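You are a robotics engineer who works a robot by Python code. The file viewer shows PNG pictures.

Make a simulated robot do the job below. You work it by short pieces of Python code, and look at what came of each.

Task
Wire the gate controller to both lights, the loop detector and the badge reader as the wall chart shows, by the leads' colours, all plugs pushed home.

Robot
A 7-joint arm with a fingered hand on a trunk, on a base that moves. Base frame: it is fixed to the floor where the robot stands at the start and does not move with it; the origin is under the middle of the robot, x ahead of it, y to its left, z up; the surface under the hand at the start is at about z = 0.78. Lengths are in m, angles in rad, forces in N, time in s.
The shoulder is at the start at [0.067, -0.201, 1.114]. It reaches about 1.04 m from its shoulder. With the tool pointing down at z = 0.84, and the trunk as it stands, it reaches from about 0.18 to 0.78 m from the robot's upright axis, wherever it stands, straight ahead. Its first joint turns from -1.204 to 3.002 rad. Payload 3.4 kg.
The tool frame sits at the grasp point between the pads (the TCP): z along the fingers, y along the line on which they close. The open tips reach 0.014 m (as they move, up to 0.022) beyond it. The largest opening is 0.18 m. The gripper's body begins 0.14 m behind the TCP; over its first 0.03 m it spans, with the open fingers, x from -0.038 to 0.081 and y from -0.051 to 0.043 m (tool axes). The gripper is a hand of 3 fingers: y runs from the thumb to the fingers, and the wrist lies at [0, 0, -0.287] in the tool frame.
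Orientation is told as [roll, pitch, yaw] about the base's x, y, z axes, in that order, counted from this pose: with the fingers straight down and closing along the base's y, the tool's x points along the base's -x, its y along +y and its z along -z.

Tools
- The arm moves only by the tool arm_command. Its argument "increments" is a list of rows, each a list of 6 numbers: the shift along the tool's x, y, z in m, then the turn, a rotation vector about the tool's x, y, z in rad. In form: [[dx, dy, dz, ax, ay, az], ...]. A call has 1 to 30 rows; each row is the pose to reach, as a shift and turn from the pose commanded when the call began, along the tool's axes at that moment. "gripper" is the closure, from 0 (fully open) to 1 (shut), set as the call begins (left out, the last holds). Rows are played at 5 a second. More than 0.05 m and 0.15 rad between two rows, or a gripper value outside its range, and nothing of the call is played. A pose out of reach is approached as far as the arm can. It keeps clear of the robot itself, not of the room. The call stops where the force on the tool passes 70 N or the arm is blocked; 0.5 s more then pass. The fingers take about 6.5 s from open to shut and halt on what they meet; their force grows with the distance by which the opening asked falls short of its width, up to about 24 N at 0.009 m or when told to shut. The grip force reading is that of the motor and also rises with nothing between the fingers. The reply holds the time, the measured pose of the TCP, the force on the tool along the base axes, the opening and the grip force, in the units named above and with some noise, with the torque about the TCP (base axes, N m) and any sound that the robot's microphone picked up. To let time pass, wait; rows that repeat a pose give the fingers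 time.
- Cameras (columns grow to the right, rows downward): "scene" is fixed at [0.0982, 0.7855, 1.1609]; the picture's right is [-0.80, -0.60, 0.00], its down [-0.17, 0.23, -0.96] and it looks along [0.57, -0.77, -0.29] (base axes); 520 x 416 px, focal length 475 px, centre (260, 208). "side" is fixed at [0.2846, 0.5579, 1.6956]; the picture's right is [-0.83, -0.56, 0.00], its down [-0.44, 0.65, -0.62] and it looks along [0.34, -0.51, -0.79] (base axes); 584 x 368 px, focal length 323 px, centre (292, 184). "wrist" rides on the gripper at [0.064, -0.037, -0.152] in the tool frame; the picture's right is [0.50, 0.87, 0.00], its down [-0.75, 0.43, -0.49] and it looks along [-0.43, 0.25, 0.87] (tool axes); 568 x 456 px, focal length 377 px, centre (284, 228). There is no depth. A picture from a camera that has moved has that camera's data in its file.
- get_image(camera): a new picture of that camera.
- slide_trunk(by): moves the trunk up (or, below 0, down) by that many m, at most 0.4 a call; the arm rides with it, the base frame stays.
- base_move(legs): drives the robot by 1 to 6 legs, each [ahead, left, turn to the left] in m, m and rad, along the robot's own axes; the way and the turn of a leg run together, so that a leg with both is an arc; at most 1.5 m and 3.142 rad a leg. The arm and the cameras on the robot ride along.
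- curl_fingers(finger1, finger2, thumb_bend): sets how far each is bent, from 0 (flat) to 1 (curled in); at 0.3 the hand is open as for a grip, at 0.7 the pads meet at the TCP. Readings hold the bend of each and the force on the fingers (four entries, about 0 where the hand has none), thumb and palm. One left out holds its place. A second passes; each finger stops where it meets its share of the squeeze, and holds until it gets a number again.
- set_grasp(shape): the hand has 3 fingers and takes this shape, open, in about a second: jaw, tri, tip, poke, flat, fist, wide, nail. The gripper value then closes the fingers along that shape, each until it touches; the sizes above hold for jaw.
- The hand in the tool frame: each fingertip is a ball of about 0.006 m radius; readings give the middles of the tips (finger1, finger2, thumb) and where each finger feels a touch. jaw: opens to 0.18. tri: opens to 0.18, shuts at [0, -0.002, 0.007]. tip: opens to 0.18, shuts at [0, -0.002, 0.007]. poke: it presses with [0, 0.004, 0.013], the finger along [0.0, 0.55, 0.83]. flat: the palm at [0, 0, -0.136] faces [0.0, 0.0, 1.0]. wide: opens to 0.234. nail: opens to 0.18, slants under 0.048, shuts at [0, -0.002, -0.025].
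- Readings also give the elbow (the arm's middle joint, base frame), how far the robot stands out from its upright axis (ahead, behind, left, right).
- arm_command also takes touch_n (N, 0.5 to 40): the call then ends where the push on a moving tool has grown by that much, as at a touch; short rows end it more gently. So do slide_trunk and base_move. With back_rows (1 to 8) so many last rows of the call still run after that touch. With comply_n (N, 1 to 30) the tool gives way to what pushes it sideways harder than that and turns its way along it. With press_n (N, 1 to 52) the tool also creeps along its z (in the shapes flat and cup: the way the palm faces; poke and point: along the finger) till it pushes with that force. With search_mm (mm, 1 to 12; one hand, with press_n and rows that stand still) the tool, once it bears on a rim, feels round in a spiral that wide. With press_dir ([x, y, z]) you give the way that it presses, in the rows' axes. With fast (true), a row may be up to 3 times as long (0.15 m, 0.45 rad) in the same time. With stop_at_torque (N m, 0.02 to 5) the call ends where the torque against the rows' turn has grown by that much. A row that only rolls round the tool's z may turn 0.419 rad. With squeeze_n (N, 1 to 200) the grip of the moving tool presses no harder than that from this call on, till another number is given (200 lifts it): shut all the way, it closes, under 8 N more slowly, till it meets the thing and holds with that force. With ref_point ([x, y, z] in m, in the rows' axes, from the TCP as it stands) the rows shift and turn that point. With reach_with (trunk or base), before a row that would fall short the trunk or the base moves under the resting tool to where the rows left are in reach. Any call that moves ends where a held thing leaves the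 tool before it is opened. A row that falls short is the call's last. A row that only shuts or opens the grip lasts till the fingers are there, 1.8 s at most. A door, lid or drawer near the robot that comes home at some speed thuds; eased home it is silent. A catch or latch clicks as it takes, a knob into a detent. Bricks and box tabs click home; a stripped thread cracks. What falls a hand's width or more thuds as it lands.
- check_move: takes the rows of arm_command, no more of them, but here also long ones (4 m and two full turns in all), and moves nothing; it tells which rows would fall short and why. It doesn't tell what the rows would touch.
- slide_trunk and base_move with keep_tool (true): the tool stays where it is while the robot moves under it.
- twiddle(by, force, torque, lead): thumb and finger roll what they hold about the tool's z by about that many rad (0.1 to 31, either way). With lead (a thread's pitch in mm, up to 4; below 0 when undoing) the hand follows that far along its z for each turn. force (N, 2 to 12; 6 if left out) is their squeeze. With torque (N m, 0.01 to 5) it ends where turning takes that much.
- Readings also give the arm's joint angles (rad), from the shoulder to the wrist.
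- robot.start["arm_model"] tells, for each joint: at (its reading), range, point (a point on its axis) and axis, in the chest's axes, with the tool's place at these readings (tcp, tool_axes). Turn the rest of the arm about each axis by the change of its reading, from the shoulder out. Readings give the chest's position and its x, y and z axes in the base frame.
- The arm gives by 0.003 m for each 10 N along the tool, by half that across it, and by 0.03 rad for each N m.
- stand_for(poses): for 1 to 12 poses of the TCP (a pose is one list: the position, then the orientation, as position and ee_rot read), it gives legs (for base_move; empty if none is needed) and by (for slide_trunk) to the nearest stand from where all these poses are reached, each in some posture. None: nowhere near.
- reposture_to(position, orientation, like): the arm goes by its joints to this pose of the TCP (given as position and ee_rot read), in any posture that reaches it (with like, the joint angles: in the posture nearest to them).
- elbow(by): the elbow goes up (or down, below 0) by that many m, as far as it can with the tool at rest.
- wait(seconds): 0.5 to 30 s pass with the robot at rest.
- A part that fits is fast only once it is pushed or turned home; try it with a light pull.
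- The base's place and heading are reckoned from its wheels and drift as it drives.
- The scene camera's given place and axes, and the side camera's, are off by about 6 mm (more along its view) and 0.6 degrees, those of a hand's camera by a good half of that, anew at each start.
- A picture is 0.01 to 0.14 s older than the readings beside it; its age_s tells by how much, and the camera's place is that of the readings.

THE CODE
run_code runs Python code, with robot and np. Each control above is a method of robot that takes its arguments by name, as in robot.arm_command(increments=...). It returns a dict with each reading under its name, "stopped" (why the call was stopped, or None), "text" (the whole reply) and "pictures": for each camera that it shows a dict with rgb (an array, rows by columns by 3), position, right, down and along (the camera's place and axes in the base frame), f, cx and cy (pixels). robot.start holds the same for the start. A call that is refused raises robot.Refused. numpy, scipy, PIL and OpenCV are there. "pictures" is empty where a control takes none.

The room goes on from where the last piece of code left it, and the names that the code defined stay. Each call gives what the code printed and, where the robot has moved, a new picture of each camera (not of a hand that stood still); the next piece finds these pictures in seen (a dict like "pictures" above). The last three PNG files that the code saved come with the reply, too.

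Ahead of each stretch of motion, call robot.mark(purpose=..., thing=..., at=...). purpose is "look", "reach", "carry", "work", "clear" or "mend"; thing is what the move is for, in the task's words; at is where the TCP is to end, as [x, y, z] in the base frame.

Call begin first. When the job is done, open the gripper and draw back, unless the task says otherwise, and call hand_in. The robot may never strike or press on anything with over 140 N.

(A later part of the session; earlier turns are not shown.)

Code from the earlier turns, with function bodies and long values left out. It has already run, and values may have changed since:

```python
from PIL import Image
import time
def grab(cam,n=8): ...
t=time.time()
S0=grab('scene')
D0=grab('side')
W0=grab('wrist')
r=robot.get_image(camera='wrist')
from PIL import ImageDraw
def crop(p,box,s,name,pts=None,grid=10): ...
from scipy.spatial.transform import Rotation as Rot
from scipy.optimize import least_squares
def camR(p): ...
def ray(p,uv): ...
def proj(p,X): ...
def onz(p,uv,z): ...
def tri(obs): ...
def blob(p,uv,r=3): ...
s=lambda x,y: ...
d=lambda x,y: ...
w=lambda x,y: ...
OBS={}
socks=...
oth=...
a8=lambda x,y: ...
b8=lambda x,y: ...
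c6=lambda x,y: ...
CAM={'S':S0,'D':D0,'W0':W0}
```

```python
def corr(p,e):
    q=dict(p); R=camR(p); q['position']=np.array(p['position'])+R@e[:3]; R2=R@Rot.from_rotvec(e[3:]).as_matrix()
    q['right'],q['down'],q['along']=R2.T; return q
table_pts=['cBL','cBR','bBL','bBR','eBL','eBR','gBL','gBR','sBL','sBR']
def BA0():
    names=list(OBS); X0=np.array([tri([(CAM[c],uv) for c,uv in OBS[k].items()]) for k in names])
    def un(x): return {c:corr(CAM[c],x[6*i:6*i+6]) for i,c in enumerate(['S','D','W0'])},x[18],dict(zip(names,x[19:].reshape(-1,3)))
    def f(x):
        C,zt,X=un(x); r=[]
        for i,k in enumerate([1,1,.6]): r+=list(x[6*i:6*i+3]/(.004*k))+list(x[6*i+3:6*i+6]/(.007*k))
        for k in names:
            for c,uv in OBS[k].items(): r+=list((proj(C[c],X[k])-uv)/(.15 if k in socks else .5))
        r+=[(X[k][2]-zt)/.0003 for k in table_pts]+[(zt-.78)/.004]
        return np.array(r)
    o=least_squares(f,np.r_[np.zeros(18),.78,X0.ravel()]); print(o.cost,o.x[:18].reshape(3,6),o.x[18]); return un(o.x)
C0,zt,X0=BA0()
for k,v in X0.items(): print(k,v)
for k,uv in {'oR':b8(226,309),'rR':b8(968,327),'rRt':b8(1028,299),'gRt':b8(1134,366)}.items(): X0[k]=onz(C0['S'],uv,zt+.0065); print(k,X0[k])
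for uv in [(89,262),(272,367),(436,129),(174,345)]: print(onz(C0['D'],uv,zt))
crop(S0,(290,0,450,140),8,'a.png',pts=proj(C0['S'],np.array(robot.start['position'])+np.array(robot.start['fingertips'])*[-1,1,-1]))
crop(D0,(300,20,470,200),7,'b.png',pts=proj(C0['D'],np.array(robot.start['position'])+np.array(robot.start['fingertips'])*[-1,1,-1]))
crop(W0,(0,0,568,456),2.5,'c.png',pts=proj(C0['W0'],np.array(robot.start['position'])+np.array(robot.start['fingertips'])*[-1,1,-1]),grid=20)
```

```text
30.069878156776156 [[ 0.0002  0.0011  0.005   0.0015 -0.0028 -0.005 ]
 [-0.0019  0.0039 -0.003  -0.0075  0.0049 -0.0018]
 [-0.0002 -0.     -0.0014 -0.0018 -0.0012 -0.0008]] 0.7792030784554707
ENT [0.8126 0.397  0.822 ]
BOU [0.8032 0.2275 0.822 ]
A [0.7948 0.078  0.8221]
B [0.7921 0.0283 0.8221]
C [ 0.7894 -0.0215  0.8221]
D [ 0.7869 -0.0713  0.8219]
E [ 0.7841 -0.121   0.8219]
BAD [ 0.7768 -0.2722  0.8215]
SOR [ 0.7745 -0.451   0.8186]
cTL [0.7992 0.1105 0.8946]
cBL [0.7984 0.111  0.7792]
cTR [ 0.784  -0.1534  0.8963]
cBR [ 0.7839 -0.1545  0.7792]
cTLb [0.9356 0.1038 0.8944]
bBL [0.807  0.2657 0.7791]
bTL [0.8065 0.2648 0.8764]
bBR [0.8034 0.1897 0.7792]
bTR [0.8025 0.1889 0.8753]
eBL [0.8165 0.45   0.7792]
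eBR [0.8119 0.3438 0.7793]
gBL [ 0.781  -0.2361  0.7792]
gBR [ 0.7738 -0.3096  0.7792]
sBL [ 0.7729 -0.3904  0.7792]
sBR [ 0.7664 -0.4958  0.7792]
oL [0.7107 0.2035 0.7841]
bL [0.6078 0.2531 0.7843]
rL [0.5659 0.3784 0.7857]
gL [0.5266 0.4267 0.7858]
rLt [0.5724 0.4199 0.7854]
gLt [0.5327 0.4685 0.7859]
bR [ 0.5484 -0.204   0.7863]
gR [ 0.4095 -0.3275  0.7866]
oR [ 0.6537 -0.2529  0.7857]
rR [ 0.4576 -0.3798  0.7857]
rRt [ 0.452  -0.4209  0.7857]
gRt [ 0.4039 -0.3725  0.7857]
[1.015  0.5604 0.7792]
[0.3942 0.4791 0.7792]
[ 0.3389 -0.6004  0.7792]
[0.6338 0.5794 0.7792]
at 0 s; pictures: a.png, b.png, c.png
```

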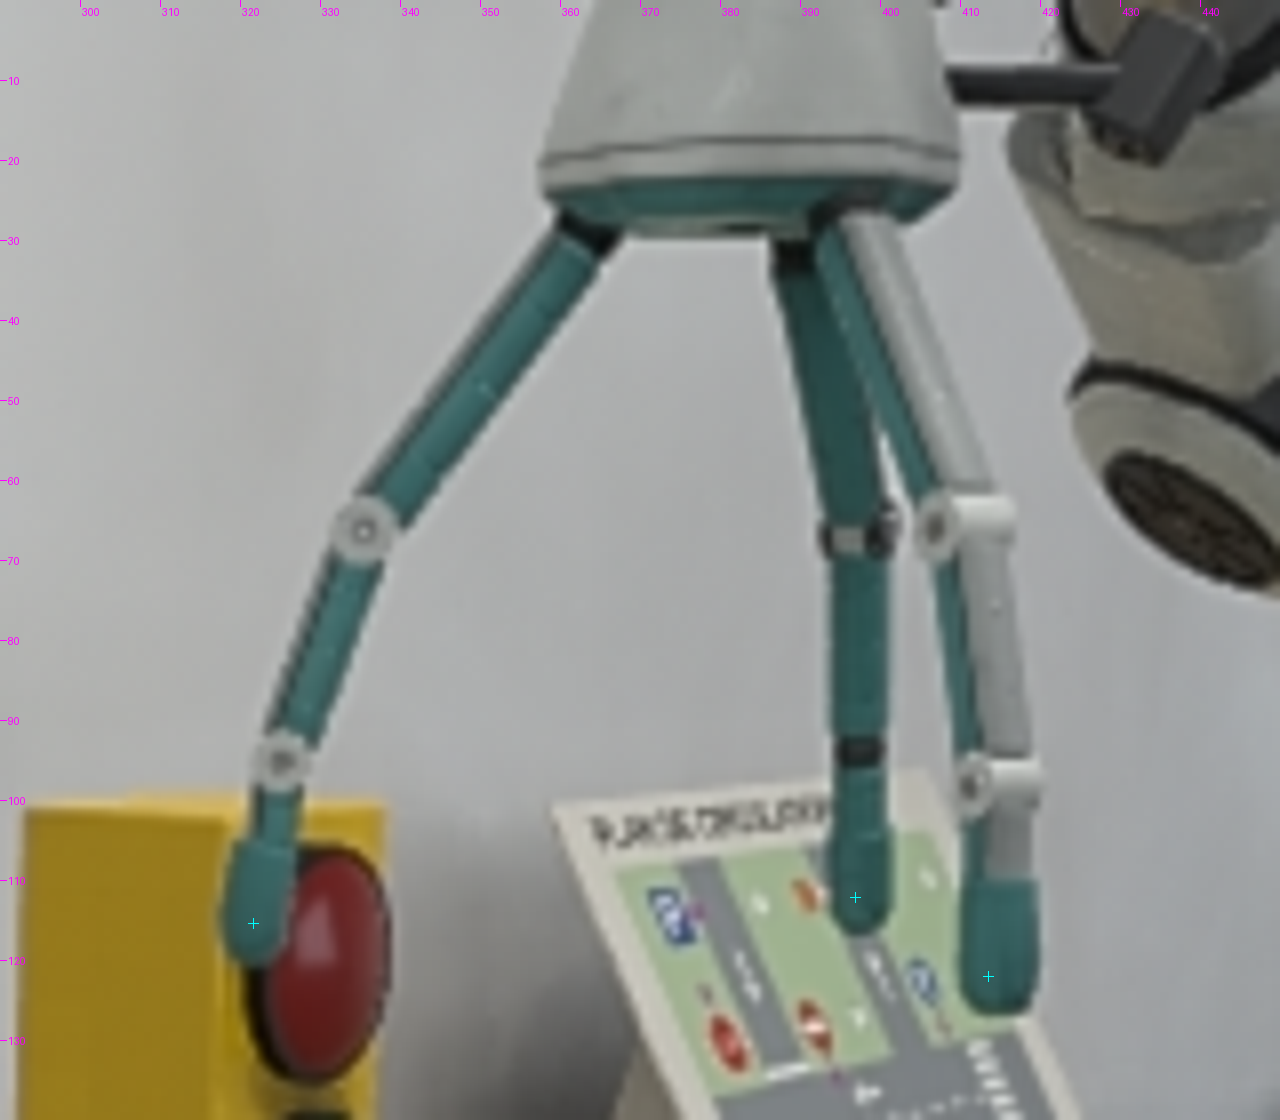

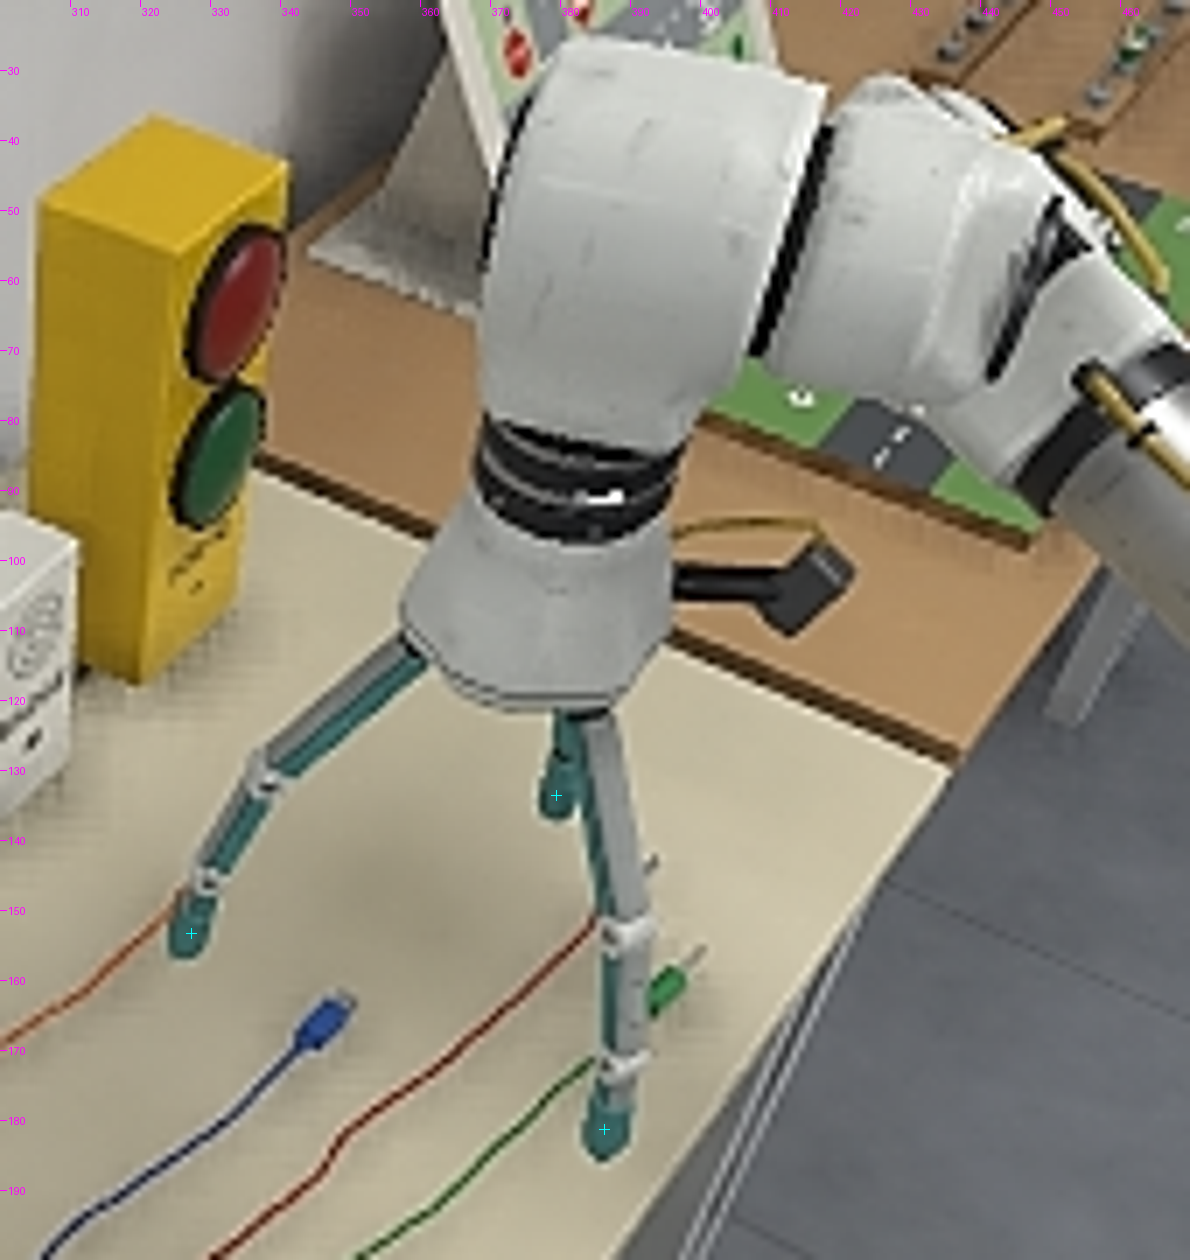

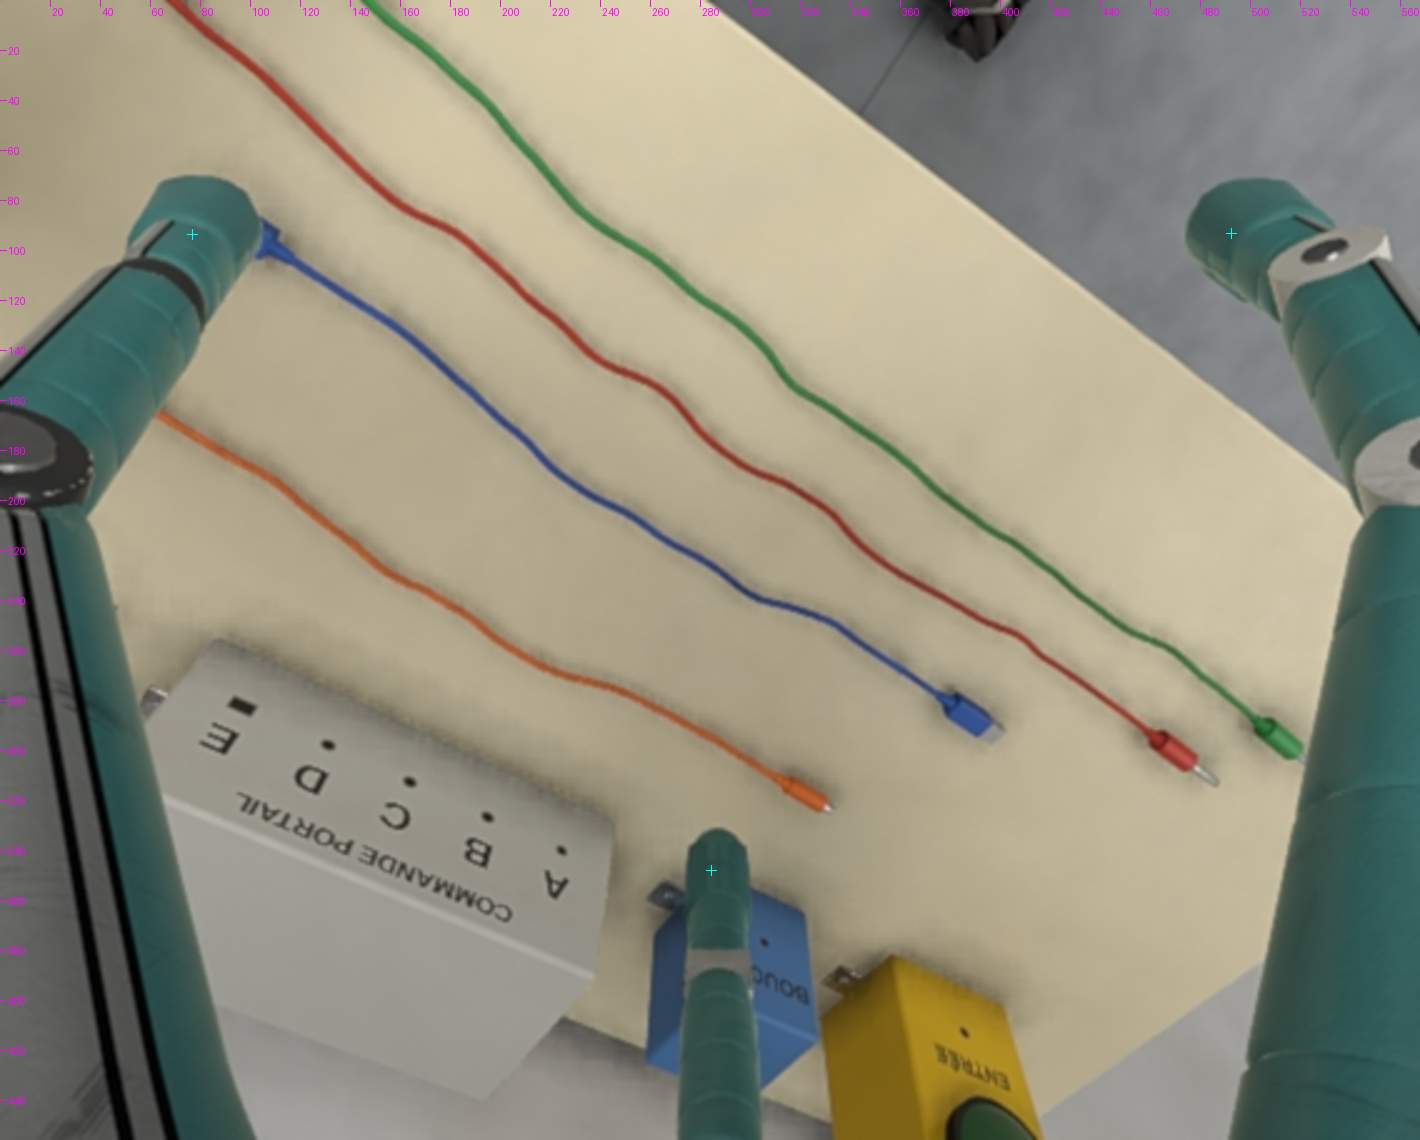

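```python
def onplane(p,uv,P,n):
    o,d=ray(p,uv); return o+d*((np.array(P)-o)@n)/(d@n)
tcp=np.array(robot.start['position']); u=np.array([.866,.5,0]); n=np.array([-.5,.866,0])
J=[]
for x,y in [(593,222),(363,530),(282,762),(254,923)]:
    X=onplane(C0['S'],(290+x/8,y/8),tcp,n)-tcp; J.append([X@u,-X[2]])
J=np.array(J);print(J,np.linalg.norm(np.diff(J,axis=0),axis=1))
L=np.linalg.norm(np.diff(J,axis=0),axis=1)
for r in [.0065,.012,.02]:
  for sl in [0,.4]:
    j2=np.array([r,.007])+L[2]*np.array([np.sin(sl),-np.cos(sl)]); v=j2-J[0]; D=np.linalg.norm(v); a=(L[0]**2-L[1]**2+D*D)/2/D; h=np.sqrt(max(0,L[0]**2-a*a)); e=v/D
    print(r,sl,j2,J[0]+a*e+h*np.array([e[1],-e[0]]))
# plugs
def seg(p,a,b,z): 
    A=onz(p,a,z);B=onz(p,b,z); return A,B,np.linalg.norm(A-B),np.arctan2(*(B-A)[1::-1])
W=C0['W0']
print('o len',seg(W,c6(93,326),c6(177,374),zt+.005),'w',seg(W,c6(142,328),c6(122,364),zt+.005)[2],'pin',seg(W,c6(177,374),c6(200,387),zt+.005)[2])
print('b len',seg(W,c6(473,160),c6(545,210),zt+.011),'w',seg(W,c6(545,210),c6(584,173),zt+.011)[2])
print('r len',seg(W,c6(982,215),c6(1056,271),zt+.007),'w',seg(W,c6(1036,220),c6(1001,264),zt+.007)[2],'pin',seg(W,c6(1056,271),c6(1125,325),zt+.007)[2])
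print('top light',onplane(C0['S'],(70,125),X0['ENT'],np.array([1,-.05,0])))
print('lens',onplane(C0['S'],(50,247),X0['ENT'],np.array([1,-.05,0])),onplane(C0['S'],(53,195),X0['ENT'],np.array([1,-.05,0])))
print('badge top',onplane(C0['S'],(300.5,152),X0['BAD'],np.array([1,-.05,0])))
crop(D0,(95,165,200,275),10,'a.png')
crop(S0,(185,280,225,312),28,'b.png',grid=5)
crop(S0,(240,190,310,220),18,'c.png',grid=5)
```

```text
[[ 0.0309 -0.1393]
 [ 0.0758 -0.077 ]
 [ 0.091  -0.0279]
 [ 0.0957  0.0071]] [0.0767 0.0514 0.0354]
0.0065 0 [ 0.0065 -0.0284] [ 0.0439 -0.0636]
0.0065 0.4 [ 0.0203 -0.0256] [ 0.0525 -0.0656]
0.012 0 [ 0.012  -0.0284] [ 0.0485 -0.0646]
0.012 0.4 [ 0.0258 -0.0256] [ 0.0564 -0.0669]
0.02 0 [ 0.02   -0.0284] [ 0.0547 -0.0663]
0.02 0.4 [ 0.0338 -0.0256] [ 0.0615 -0.0689]
o len (array([0.7099, 0.1899, 0.7842]), array([0.7129, 0.2183, 0.7842]), np.float64(0.028604355064301704), np.float64(1.4649716563515405)) w 0.013485248602547269 pin 0.007938951833731873
b len (array([0.6124, 0.2387, 0.7902]), array([0.616 , 0.264 , 0.7902]), np.float64(0.02551128407438296), np.float64(1.4281941764744994)) w 0.014245415707701799
r len (array([0.5638, 0.3637, 0.7862]), array([0.568 , 0.3932, 0.7862]), np.float64(0.0297756387867758), np.float64(1.4284544855914838)) w 0.015479591905155812 pin 0.029136763732969938
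top light [0.81   0.3456 1.067 ]
lens [0.8129 0.4036 0.8733] [0.8121 0.3878 0.9585]
badge top [ 0.7752 -0.3049  0.938 ]
at 0 s; pictures: a.png, b.png, c.png
```

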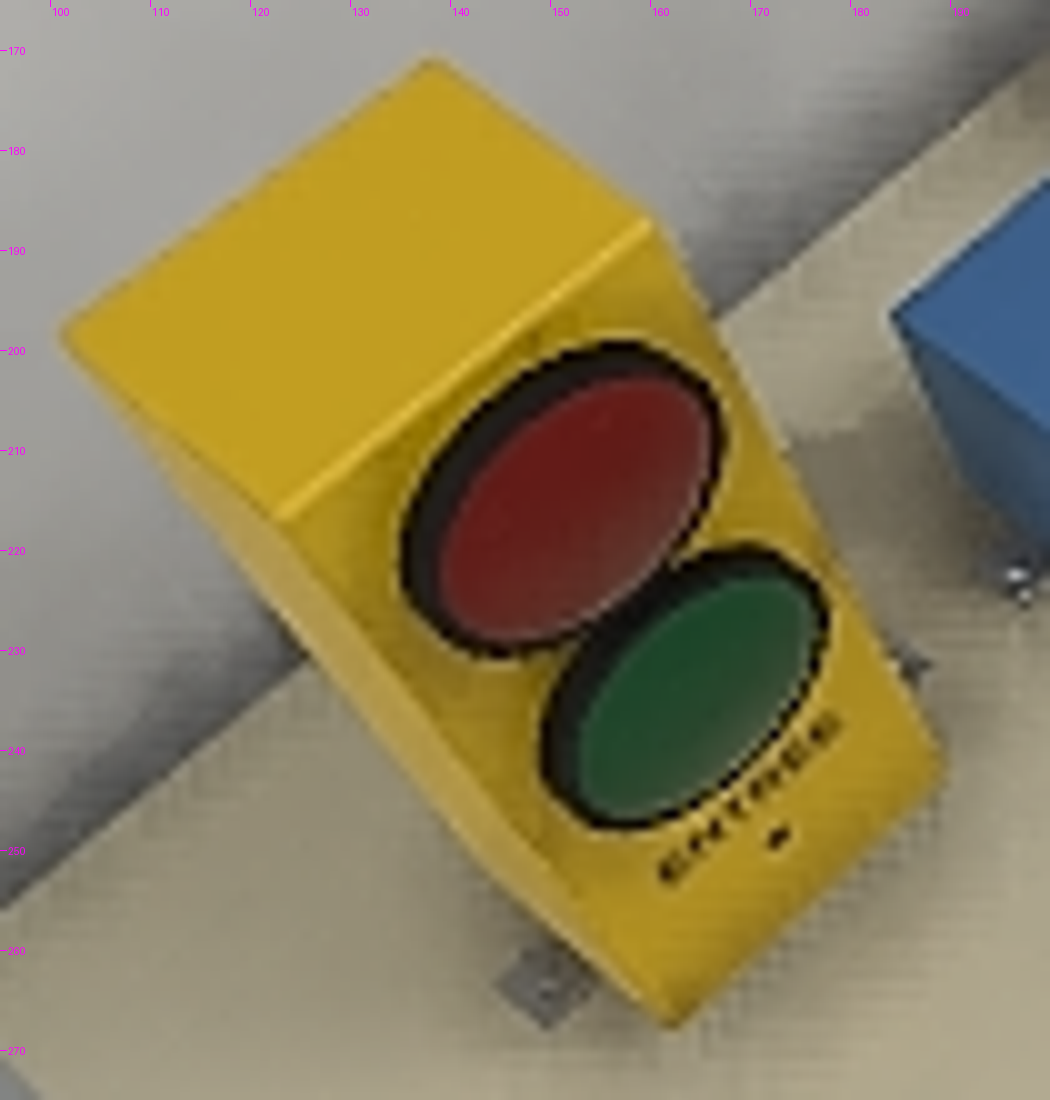

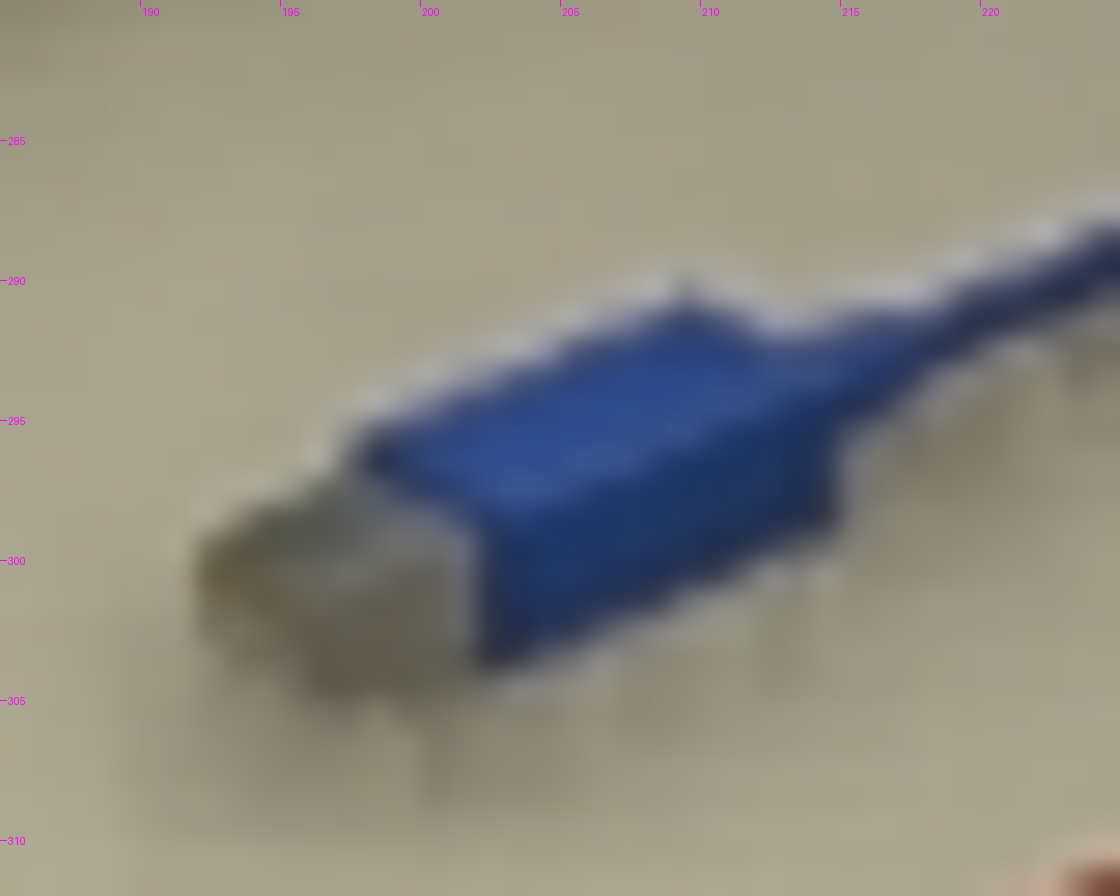

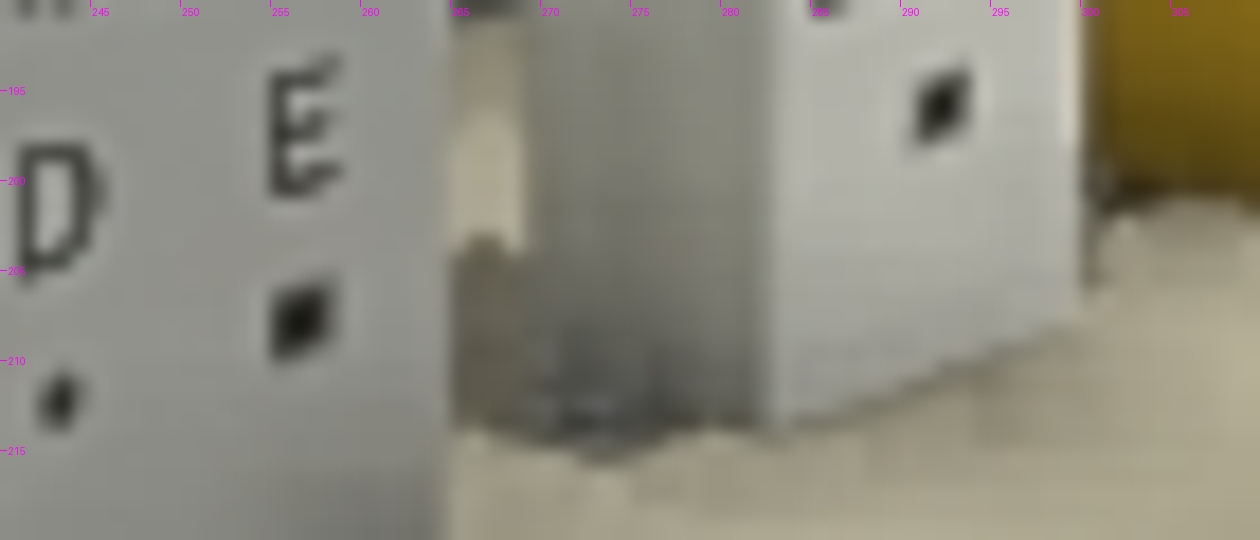

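```python
R0=np.diag([-1.,1,-1])
def Rof(rpy): return Rot.from_euler('xyz',rpy).as_matrix()@R0
def rpyof(R): return Rot.from_matrix(R@R0).as_euler('xyz')
def Rg(yaw,th,ph): return Rot.from_euler('z',yaw).as_matrix()@Rot.from_euler('x',ph).as_matrix()@Rot.from_euler('y',-th).as_matrix()@R0
def pose(p,R): return [float(v) for v in np.r_[p,rpyof(R)]]
th=np.radians(30);ph=np.radians(8)
PS={}
for k in ['oL','bL','rL','gL']: PS[k]=pose(X0[k]+[0,0,.01],Rg(1.43,th,ph))
for k in ['oR','bR','rR','gR']: PS[k]=pose(X0[k]+[0,0,.01],Rg(-1.70,th,ph))
for k in ['ENT','BOU','A','E','BAD','SOR']: PS[k]=pose(X0[k]+[-.02,0,.01],Rg(-.05,th,ph))
for ks in [['oL','rL','gL','oR','bR','rR','gR','ENT','BOU','A','E','SOR']]+[[k] for k in PS]:
    print(ks,robot.stand_for(poses=[PS[k] for k in ks])['text'].replace('\n',' | '))
for uv in [(378,306),(350,362)]: print(onz(C0['D'],uv,0.02))
crop(D0,(300,100,584,368),4,'a.png',grid=20)
```

```text
['oL', 'rL', 'gL', 'oR', 'bR', 'rR', 'gR', 'ENT', 'BOU', 'A', 'E', 'SOR'] legs: [[0.075, 0.15, 0.0]] | by: -0.1
['oL'] legs: [[0.075, 0.0, 0.0]] | by: -0.1
['bL'] legs: [] | by: -0.1
['rL'] legs: [[0.075, 0.075, 0.0]] | by: 0.0
['gL'] legs: [[0.075, 0.075, 0.0]] | by: 0.0
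['oR'] legs: [] | by: 0.0
['bR'] legs: [] | by: 0.0
['rR'] legs: [] | by: 0.0
['gR'] legs: [] | by: 0.0
['ENT'] legs: [[0.15, 0.15, 0.0]] | by: 0.0
['BOU'] legs: [[0.075, 0.075, 0.0]] | by: 0.0
['A'] legs: [] | by: -0.1
['E'] legs: [] | by: 0.0
['BAD'] legs: [] | by: 0.0
['SOR'] legs: [] | by: -0.1
[ 0.1985 -0.1108  0.02  ]
[0.1997 0.1934 0.02  ]
at 0 s; pictures: scene, wrist, side, a.png
```

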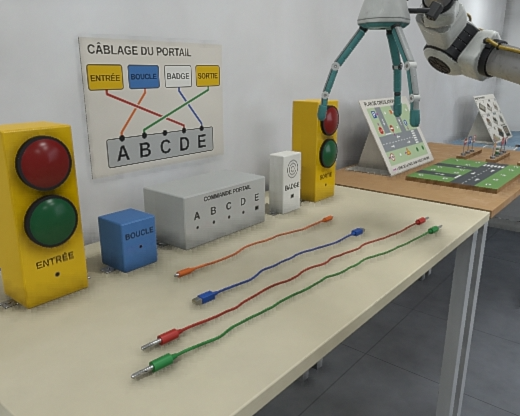

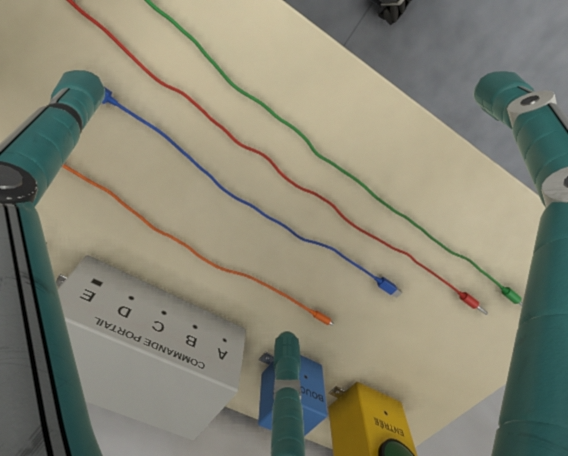

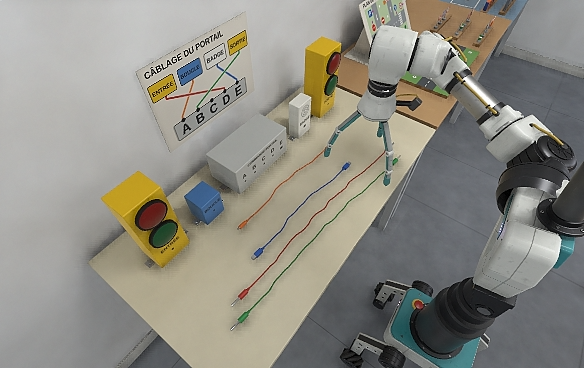

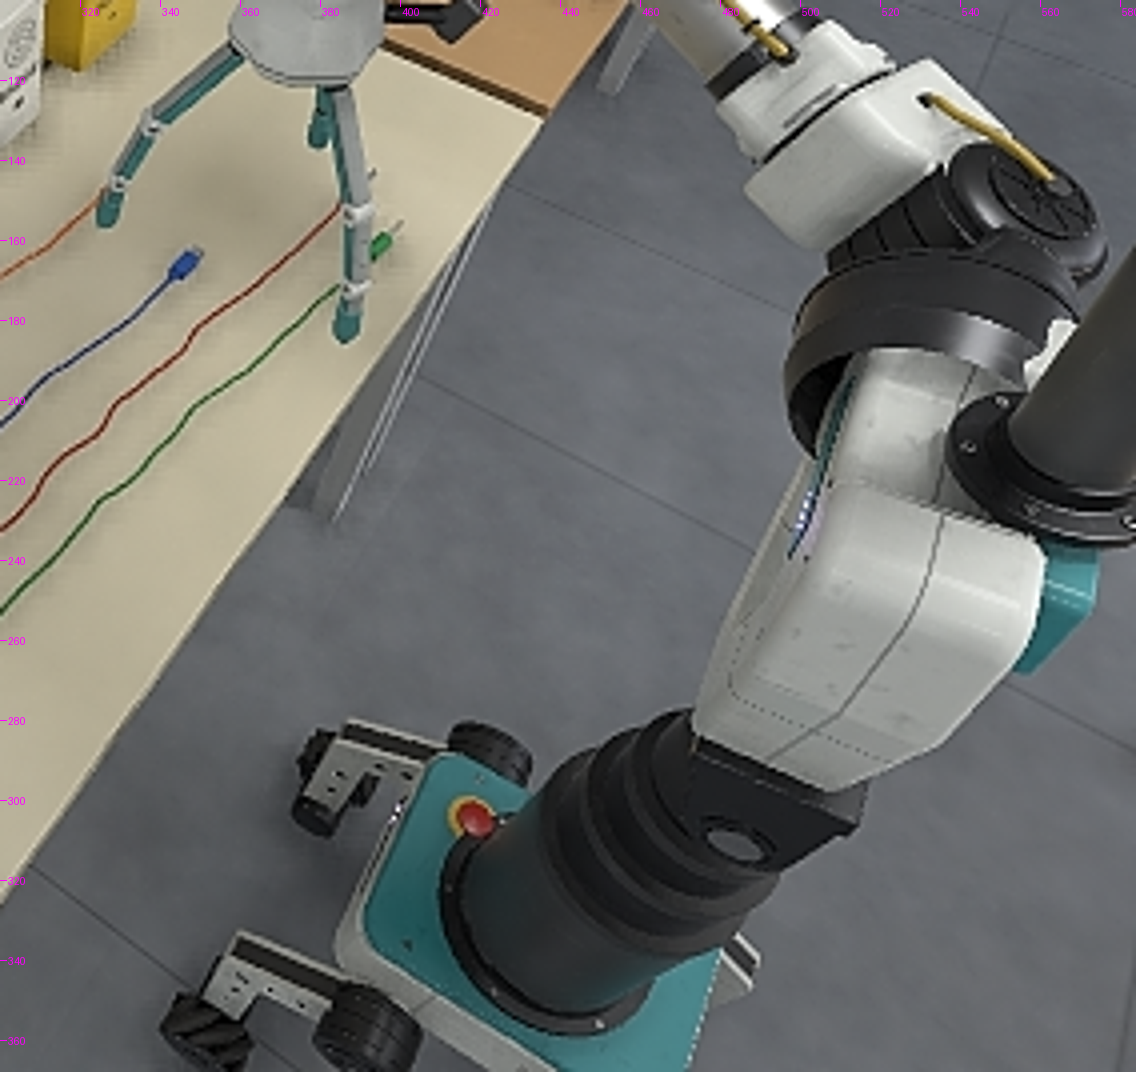

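```python
def rows_from(p0,Rr0,poses):
    return [[float(v) for v in np.r_[Rr0.T@(np.array(p)-p0),Rot.from_matrix(Rr0.T@R).as_rotvec()]] for p,R in poses]
p0=np.array(robot.start['position']);Rs=Rof(robot.start['ee_rot'])
for sh in [(.12,.2,0)]:
    for a,b,t in [('oL','BOU',29),('oR','A',29),('bL','E',29),('bR','BAD',29),('rL','ENT',36),('rR','D',29),('gL','B',29),('gR','SOR',36)]:
        t=np.radians(t);ya=1.43 if a[1]=='L' else -1.7
        ps=[(X0[a]+[0,0,.08]-sh,Rg(ya,t,ph)),(X0[a]+[0,0,.01]-sh,Rg(ya,t,ph)),(X0[b]+[-.08,0,.03]-sh,Rg(-.05,t,ph)),(X0[b]+[0,0,.01]-sh,Rg(-.05,t,ph))]
        print(sh,a,b,robot.check_move(increments=rows_from(p0,Rs,ps))['text'].replace('\n',' | '))
```

```text
(0.12, 0.2, 0) oL BOU every row is in reach | fingertips at the last pose, as now bent (base frame): [[0.615, 0.086, 0.793], [0.759, 0.068, 0.873], [0.68, -0.065, 0.813]]
(0.12, 0.2, 0) oR A every row is in reach | fingertips at the last pose, as now bent (base frame): [[0.607, -0.063, 0.793], [0.751, -0.081, 0.873], [0.672, -0.215, 0.813]]
(0.12, 0.2, 0) bL E every row is in reach | fingertips at the last pose, as now bent (base frame): [[0.596, -0.262, 0.793], [0.74, -0.28, 0.873], [0.661, -0.414, 0.813]]
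(0.12, 0.2, 0) bR BAD would fall short: row 1, 2, 3 (row 1: joint 4 at its end (1 is at the shoulder); short by 0.219 m and 0.908 rad; another posture of the arm reaches the last pose; with reach_with the robot looks for a place from which the rows are in reach) | fingertips at the last pose, as now bent (base frame): [[0.589, -0.413, 0.793], [0.733, -0.432, 0.872], [0.654, -0.565, 0.812]]
(0.12, 0.2, 0) rL ENT every row is in reach | fingertips at the last pose, as now bent (base frame): [[0.631, 0.257, 0.785], [0.764, 0.237, 0.882], [0.69, 0.104, 0.813]]
(0.12, 0.2, 0) rR D would fall short: row 1, 2, 3 (row 1: joint 4 at its end (1 is at the shoulder); short by 0.403 m and 1.187 rad; another posture of the arm reaches the last pose; with reach_with the robot looks for a place from which the rows are in reach) | fingertips at the last pose, as now bent (base frame): [[0.599, -0.212, 0.793], [0.743, -0.231, 0.873], [0.664, -0.364, 0.813]]
(0.12, 0.2, 0) gL B every row is in reach | fingertips at the last pose, as now bent (base frame): [[0.604, -0.113, 0.793], [0.748, -0.131, 0.873], [0.669, -0.264, 0.813]]
(0.12, 0.2, 0) gR SOR would fall short: row 1, 2, 3, 4 (row 1: joint 4 at its end (1 is at the shoulder); short by 0.396 m and 1.274 rad; another posture of the arm reaches the last pose; with reach_with the robot looks for a place from which the rows are in reach) | fingertips at the last pose, as now bent (base frame): [[0.593, -0.591, 0.782], [0.726, -0.611, 0.878], [0.652, -0.744, 0.81]]
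at 0 s; pictures: scene, wrist, side
```

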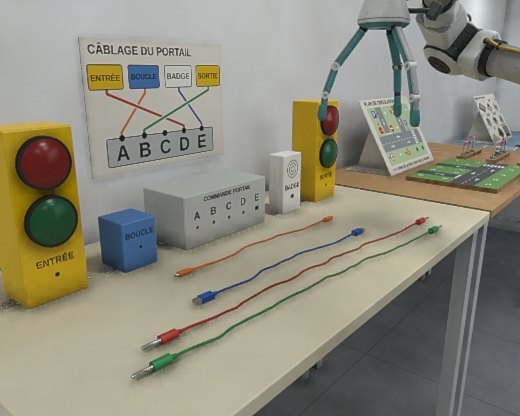

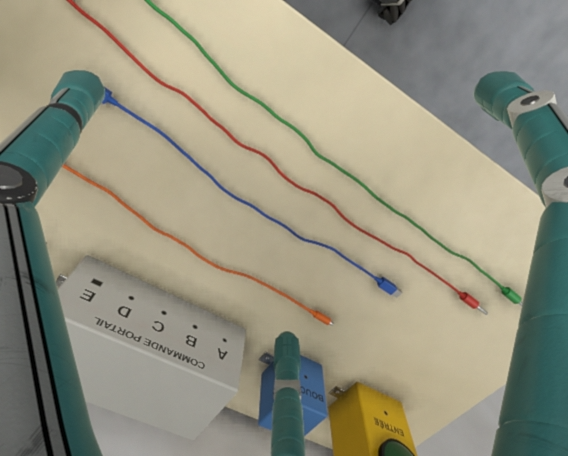

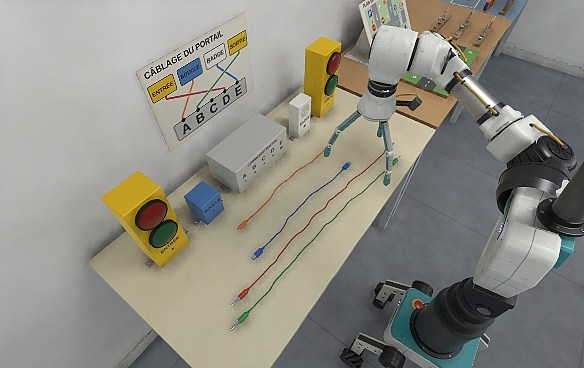

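```python
AM=robot.start['arm_model']; q0=np.array(AM['at']); PT=np.array(AM['point']); AX=np.array(AM['axis']); AX/=np.linalg.norm(AX,axis=1)[:,None]; RG=np.array(AM['range'])
def fk(q,cp,cR):
    R=np.eye(3);t=np.zeros(3);pts=[]
    for i in range(7):
        pts.append(R@PT[i]+t)
        Ri=Rot.from_rotvec(AX[i]*(q[i]-q0[i])).as_matrix(); t=t+R@(PT[i]-Ri@PT[i]); R=R@Ri
    return cp+cR@(R@np.array(AM['tcp'])+t), cR@R@np.array(AM['tool_axes']).T, cp+np.array(pts)@cR.T
cp0=np.array(robot.start['chest position']);cR0=np.array(robot.start['chest axes']).T
print(fk(q0,cp0,cR0))
def ik(p,R,cp,cR,qs):
    def f(q):
        a,b,_=fk(q,cp,cR); return np.r_[(a-p)*10,Rot.from_matrix(b@R.T).as_rotvec()*3,.02*((q-RG.mean(1))/(RG[:,1]-RG[:,0])*2)**3]
    o=least_squares(f,np.clip(qs,RG[:,0]+1e-3,RG[:,1]-1e-3),bounds=(RG[:,0],RG[:,1]),max_nfev=60); return o.x,np.linalg.norm(o.fun[:6]),fk(o.x,cp,cR)[2][3]
for sh in [(.12,.2,0),(.1,.1,0),(0,0,0)]:
    for k,v in PS.items():
        q,e,el=ik(np.array(v[:3]),Rof(v[3:]),cp0+sh,cR0,q0); print(sh,k,q.round(2),round(e,3),el.round(2))
```

```text
(array([ 0.4391, -0.0164,  1.0844]), array([[-1.0001, -0.0001,  0.0031],
       [-0.0001,  1.    , -0.0022],
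       [-0.003 , -0.0021, -0.9999]]), array([[ 0.0673, -0.1254,  1.1141],
       [ 0.0672, -0.2003,  1.1141],
       [ 0.1686, -0.2509,  1.1364],
       [ 0.4133, -0.344 ,  1.2074],
       [ 0.4201, -0.2439,  1.2697],
       [ 0.4382, -0.0158,  1.3716],
       [ 0.4384, -0.0159,  1.3167]]))
(0.12, 0.2, 0) oL [ 1.43  0.71 -1.33  1.88  1.65 -1.21 -1.86] 0.0 [ 0.49 -0.23  1.03]
(0.12, 0.2, 0) bL [ 1.4   0.73 -1.39  2.21  1.47 -1.15 -1.54] 0.0 [ 0.48 -0.23  1.02]
(0.12, 0.2, 0) rL [ 1.43  0.43 -1.49  2.17  1.29 -1.14 -1.24] 0.0 [ 0.53 -0.13  1.01]
(0.12, 0.2, 0) gL [ 1.44  0.31 -1.55  2.18  1.2  -1.15 -1.09] 0.0 [ 0.55 -0.09  1.01]
(0.12, 0.2, 0) oR [ 1.73  1.17 -1.84  2.14  1.08 -1.76  1.15] 0.0 [ 0.36 -0.34  1.11]
(0.12, 0.2, 0) bR [ 1.72  1.27 -1.88  2.49  1.08 -1.87  1.4 ] 0.0 [ 0.33 -0.36  1.1 ]
(0.12, 0.2, 0) rR [ 0.46  1.99 -0.93  2.49  0.89 -1.27  1.13] 0.0 [ 0.17 -0.36  1.25]
(0.12, 0.2, 0) gR [ 2.52  2.03 -2.57  2.51  0.76 -1.96  0.71] 0.444 [ 0.1  -0.35  0.99]
(0.12, 0.2, 0) ENT [ 1.7   0.06 -1.72  1.66  0.98 -1.37  0.23] 0.0 [0.57 0.01 1.1 ]
(0.12, 0.2, 0) BOU [ 1.66  0.49 -1.68  2.03  0.91 -1.37  0.14] 0.0 [ 0.54 -0.15  1.08]
(0.12, 0.2, 0) A [ 1.46  0.86 -1.46  2.19  0.88 -1.37 -0.12] 0.0 [ 0.45 -0.27  1.04]
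(0.12, 0.2, 0) E [ 1.23  1.27 -1.18  2.17  1.05 -1.17 -0.54] 0.0 [ 0.32 -0.36  1.06]
(0.12, 0.2, 0) BAD [ 0.98  1.45 -0.89  1.97  1.29 -1.02 -0.94] 0.0 [ 0.25 -0.38  1.08]
(0.12, 0.2, 0) SOR [ 0.94  1.44 -0.76  1.48  1.59 -1.06 -1.52] 0.0 [ 0.25 -0.38  1.08]
(0.1, 0.1, 0) oL [ 1.46  0.47 -1.37  1.73  1.58 -1.19 -1.77] 0.0 [ 0.51 -0.25  1.03]
(0.1, 0.1, 0) bL [ 1.44  0.47 -1.45  2.03  1.41 -1.14 -1.44] 0.0 [ 0.51 -0.24  1.02]
(0.1, 0.1, 0) rL [ 1.48  0.17 -1.53  1.92  1.3  -1.11 -1.23] 0.0 [ 0.54 -0.13  1.02]
(0.1, 0.1, 0) gL [ 1.48  0.05 -1.57  1.9   1.23 -1.11 -1.1 ] 0.0 [ 0.54 -0.09  1.02]
(0.1, 0.1, 0) oR [ 1.89  0.92 -2.02  2.12  1.24 -1.73  1.38] 0.0 [ 0.42 -0.39  1.14]
(0.1, 0.1, 0) bR [ 1.97  0.91 -2.11  2.45  1.31 -1.77  1.7 ] 0.0 [ 0.42 -0.39  1.16]
(0.1, 0.1, 0) rR [-0.02  1.32 -0.1   2.51  0.85 -2.01  1.02] 0.227 [ 0.18 -0.47  1.01]
(0.1, 0.1, 0) gR [ 0.75  1.39 -0.91  2.51  1.06 -2.01  1.25] 0.743 [ 0.24 -0.47  1.05]
(0.1, 0.1, 0) ENT [ 1.66 -0.23 -1.68  1.26  1.   -1.34  0.11] 0.0 [0.53 0.02 1.08]
(0.1, 0.1, 0) BOU [ 1.69  0.23 -1.71  1.79  0.96 -1.36  0.18] 0.0 [ 0.55 -0.16  1.09]
(0.1, 0.1, 0) A [ 1.61  0.61 -1.63  2.05  0.9  -1.36  0.05] 0.0 [ 0.5  -0.29  1.07]
(0.1, 0.1, 0) E [ 1.4   1.06 -1.37  2.17  0.95 -1.26 -0.33] 0.0 [ 0.37 -0.42  1.05]
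(0.1, 0.1, 0) BAD [ 1.19  1.31 -1.11  2.07  1.12 -1.12 -0.69] 0.0 [ 0.28 -0.46  1.06]
(0.1, 0.1, 0) SOR [ 1.01  1.43 -0.88  1.73  1.42 -1.03 -1.2 ] 0.0 [ 0.24 -0.48  1.08]
(0, 0, 0) oL [ 1.53  0.04 -1.34  1.05  1.64 -1.24 -2.04] 0.0 [ 0.45 -0.19  1.04]
(0, 0, 0) bL [ 1.5   0.12 -1.44  1.48  1.52 -1.15 -1.66] 0.0 [ 0.44 -0.22  1.03]
(0, 0, 0) rL [ 1.53 -0.16 -1.5   1.29  1.49 -1.09 -1.56] 0.0 [ 0.44 -0.11  1.04]
(0, 0, 0) gL [ 1.53 -0.26 -1.53  1.26  1.45 -1.07 -1.47] 0.0 [ 0.42 -0.07  1.04]
(0, 0, 0) oR [ 1.9   0.54 -2.03  1.73  1.39 -1.66  1.35] 0.0 [ 0.41 -0.37  1.16]
(0, 0, 0) bR [ 2.    0.53 -2.1   2.08  1.49 -1.65  1.67] 0.0 [ 0.41 -0.37  1.19]
(0, 0, 0) rR [ 1.83  1.15 -1.98  2.42  1.15 -1.83  1.45] 0.0 [ 0.25 -0.54  1.12]
(0, 0, 0) gR [ 1.58  1.06 -1.71  2.51  1.22 -2.01  1.63] 0.134 [ 0.28 -0.52  1.08]
(0, 0, 0) ENT [ 1.66 -0.4  -1.74  0.84  1.07 -1.04 -0.08] 0.685 [ 0.41 -0.02  1.08]
(0, 0, 0) BOU [ 1.63 -0.15 -1.62  1.1   1.   -1.26 -0.13] 0.0 [ 0.44 -0.11  1.08]
(0, 0, 0) A [ 1.61  0.26 -1.59  1.54  0.96 -1.29 -0.11] 0.0 [ 0.44 -0.27  1.07]
(0, 0, 0) E [ 1.52  0.7  -1.47  1.81  0.97 -1.26 -0.31] 0.0 [ 0.38 -0.42  1.05]
(0, 0, 0) BAD [ 1.42  0.96 -1.32  1.82  1.06 -1.18 -0.59] 0.0 [ 0.3  -0.5   1.05]
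(0, 0, 0) SOR [ 1.33  1.13 -1.15  1.6   1.27 -1.1  -1.03] 0.0 [ 0.25 -0.54  1.05]
at 0 s; pictures: none, as the robot has not moved
```

```python
JOBS=[('oL','BOU',29),('oR','A',29),('bL','E',29),('bR','BAD',29),('rL','ENT',36),('rR','D',29),('gL','B',29),('gR','SOR',36)]
for sh in [(.0,.17,0),(.02,.19,0)]:
    for a,b,t in JOBS:
        t=np.radians(t);ya=1.43 if a[1]=='L' else -1.7
        ps=[(np.array([.68,0,.9])-sh,Rg(0,t,ph)),(X0[a]+[0,0,.05]-sh,Rg(ya,t,ph)),(X0[a]+[0,0,.01]-sh,Rg(ya,t,ph)),(X0[b]+[-.08,0,.02]-sh,Rg(-.05,t,ph)),(X0[b]+[0,0,.01]-sh,Rg(-.05,t,ph))]
        print(sh,a,b,robot.check_move(increments=rows_from(p0,Rs,ps))['text'].split('\n')[0])
        for p,R in (ps[2],ps[4]):
            q,e,el=ik(p,R,cp0,cR0,q0); print('    ',q.round(2),round(e,3),el.round(2))
```

```text
(0.0, 0.17, 0) oL BOU every row is in reach
     [ 1.49  0.4  -1.3   1.32  1.7  -1.32 -2.12] 0.0 [ 0.43 -0.32  1.04]
     [ 1.6   0.26 -1.55  1.44  0.99 -1.27 -0.22] 0.0 [ 0.44 -0.27  1.07]
(0.0, 0.17, 0) oR A every row is in reach
     [ 1.78  0.88 -1.88  1.73  1.17 -1.66  1.05] 0.0 [ 0.34 -0.48  1.12]
     [ 1.55  0.58 -1.48  1.66  1.01 -1.25 -0.35] 0.0 [ 0.4  -0.39  1.06]
(0.0, 0.17, 0) bL E every row is in reach
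     [ 1.47  0.51 -1.38  1.75  1.6  -1.21 -1.78] 0.0 [ 0.41 -0.36  1.03]
     [ 1.45  0.92 -1.32  1.68  1.12 -1.17 -0.69] 0.0 [ 0.32 -0.49  1.05]
(0.0, 0.17, 0) bR BAD every row is in reach
     [ 1.86  0.99 -1.97  2.14  1.21 -1.74  1.33] 0.0 [ 0.3  -0.51  1.13]
     [ 1.39  1.06 -1.19  1.51  1.28 -1.13 -1.05] 0.0 [ 0.27 -0.52  1.05]
(0.0, 0.17, 0) rL ENT every row is in reach
     [ 1.4   0.34 -1.39  1.8   1.42 -1.07 -1.57] 0.0 [ 0.42 -0.3   1.  ]
     [ 1.59 -0.18 -1.62  1.03  0.86 -1.21 -0.12] 0.0 [ 0.44 -0.1   1.06]
(0.0, 0.17, 0) rR D every row is in reach
     [ 1.18  1.5  -1.3   2.24  0.95 -1.7   0.93] 0.0 [ 0.12 -0.58  1.09]
     [ 1.48  0.85 -1.36  1.7   1.08 -1.2  -0.59] 0.0 [ 0.34 -0.47  1.05]
(0.0, 0.17, 0) gL B every row is in reach
     [ 1.5   0.19 -1.49  1.77  1.42 -1.13 -1.41] 0.0 [ 0.44 -0.24  1.03]
     [ 1.53  0.68 -1.44  1.69  1.02 -1.23 -0.42] 0.0 [ 0.38 -0.42  1.05]
(0.0, 0.17, 0) gR SOR every row is in reach
     [ 1.34  1.45 -1.56  2.45  0.88 -1.9   1.18] 0.0 [ 0.14 -0.58  1.08]
     [ 1.28  1.1  -0.96  1.12  1.43 -1.03 -1.55] 0.0 [ 0.25 -0.53  1.04]
(0.02, 0.19, 0) oL BOU every row is in reach
     [ 1.48  0.49 -1.31  1.44  1.7  -1.31 -2.09] 0.0 [ 0.41 -0.35  1.03]
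     [ 1.6   0.33 -1.56  1.57  0.99 -1.28 -0.17] 0.0 [ 0.44 -0.3   1.07]
(0.02, 0.19, 0) oR A every row is in reach
     [ 1.76  0.96 -1.86  1.79  1.14 -1.67  1.04] 0.0 [ 0.31 -0.5   1.11]
     [ 1.54  0.66 -1.48  1.75  1.   -1.25 -0.33] 0.0 [ 0.39 -0.41  1.06]
(0.02, 0.19, 0) bL E every row is in reach
     [ 1.46  0.58 -1.38  1.85  1.59 -1.2  -1.76] 0.0 [ 0.4  -0.38  1.03]
     [ 1.43  0.99 -1.3   1.75  1.13 -1.17 -0.7 ] 0.0 [ 0.3  -0.5   1.05]
(0.02, 0.19, 0) bR BAD every row is in reach
     [ 1.83  1.07 -1.94  2.2   1.17 -1.76  1.31] 0.0 [ 0.28 -0.52  1.12]
     [ 1.36  1.13 -1.17  1.55  1.3  -1.12 -1.07] 0.0 [ 0.25 -0.53  1.06]
(0.02, 0.19, 0) rL ENT every row is in reach
     [ 1.38  0.4  -1.39  1.9   1.4  -1.08 -1.53] 0.0 [ 0.41 -0.32  0.99]
     [ 1.58 -0.08 -1.62  1.21  0.83 -1.26 -0.05] 0.0 [ 0.44 -0.14  1.06]
(0.02, 0.19, 0) rR D every row is in reach
     [-0.05  1.77 -0.2   2.27  1.02 -1.46  1.01] 0.0 [ 0.11 -0.58  1.17]
     [ 1.45  0.92 -1.34  1.77  1.08 -1.19 -0.6 ] 0.0 [ 0.32 -0.49  1.05]
(0.02, 0.19, 0) gL B every row is in reach
     [ 1.49  0.25 -1.5   1.88  1.39 -1.13 -1.36] 0.0 [ 0.44 -0.26  1.03]
     [ 1.51  0.75 -1.44  1.77  1.02 -1.24 -0.41] 0.0 [ 0.36 -0.44  1.05]
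(0.02, 0.19, 0) gR SOR would fall short: row 2, 3 (row 2: joint 4, 6 at its end (1 is at the shoulder); short by 0.228 m and 0.925 rad; another posture of the arm reaches the last pose; with reach_with the robot looks for a place from which the rows are in reach)
     [ 0.99  1.53 -1.23  2.47  0.84 -1.86  1.14] 0.0 [ 0.11 -0.58  1.09]
     [ 1.28  1.15 -0.99  1.14  1.49 -1.02 -1.59] 0.0 [ 0.24 -0.54  1.05]
at 0 s; pictures: scene, wrist, side
```

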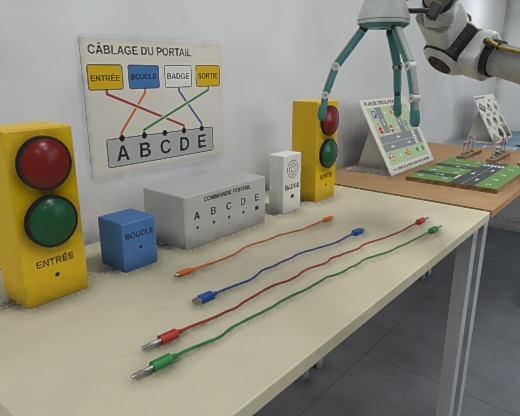

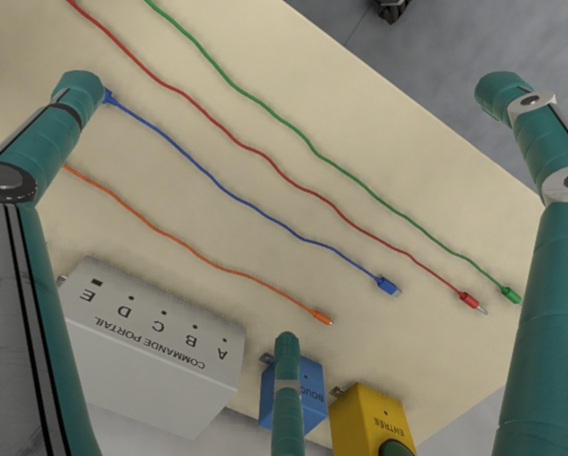

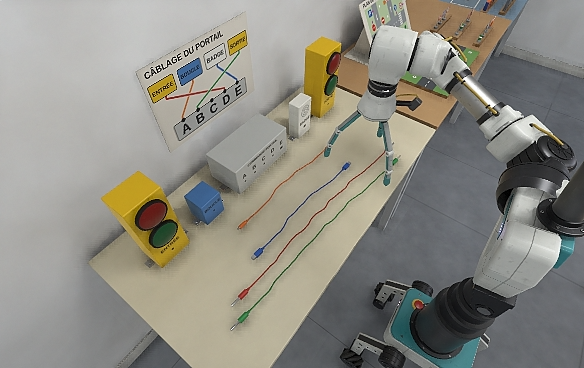

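```python
LAST=robot.start
def show(r,keys=('stopped','t','position','ee_rot','wrist_force','moment','gripper_width','grasp_force','bend','finger forces','fingertips')):
    skip=('joint angles','trunk travel','robot x','stands out','chest','shape')
    print(' | '.join(l for l in r['text'].split('\n') if not l.startswith(skip)))
def do(r,quiet=False):
    global LAST; LAST=r
    if not quiet: show(r)
    return r
def cur(): return np.array(LAST['position']),Rof(LAST['ee_rot'])
robot.mark(purpose='reach',thing='orange lead, left plug',at=[0.44,0.15,1.083])
r=do(robot.base_move(legs=[[-0.004,0.17,0.0]])); print(r['robot x, y, heading'],r['chest position'])
def snap(n=4): return grab('wrist',n*2),grab('scene',n),grab('side',n)
W1,S1,D1=snap(); ST1=LAST
print(W1['position'])
```

```text
t: 2.1 | position: [0.4388, 0.156, 1.0825] | ee_rot: [0.002, 0.001, 0.008] | wrist_force: [-0.1, 0.7, -0.6] | moment: [0.0, -0.02, 0.05] | gripper_width: 0.1802 | grasp_force: 0.0 | bend: [0.3, 0.3, 0.3] | finger forces: [0.0, 0.0, 0.0, 0.1, 0.0, 0.0] | fingertips: [[0.0836, 0.0483, 0.0074], [-0.0829, 0.048, 0.0073], [-0.0003, -0.0964, 0.0068]] | elbow: [0.4133, -0.1697, 1.2104]
[-0.0039, 0.1686, 0.011] [0.0472, 0.1682, 1.1152]
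[0.3763 0.1176 1.2347]
at 2 s; pictures: scene, wrist, side
```

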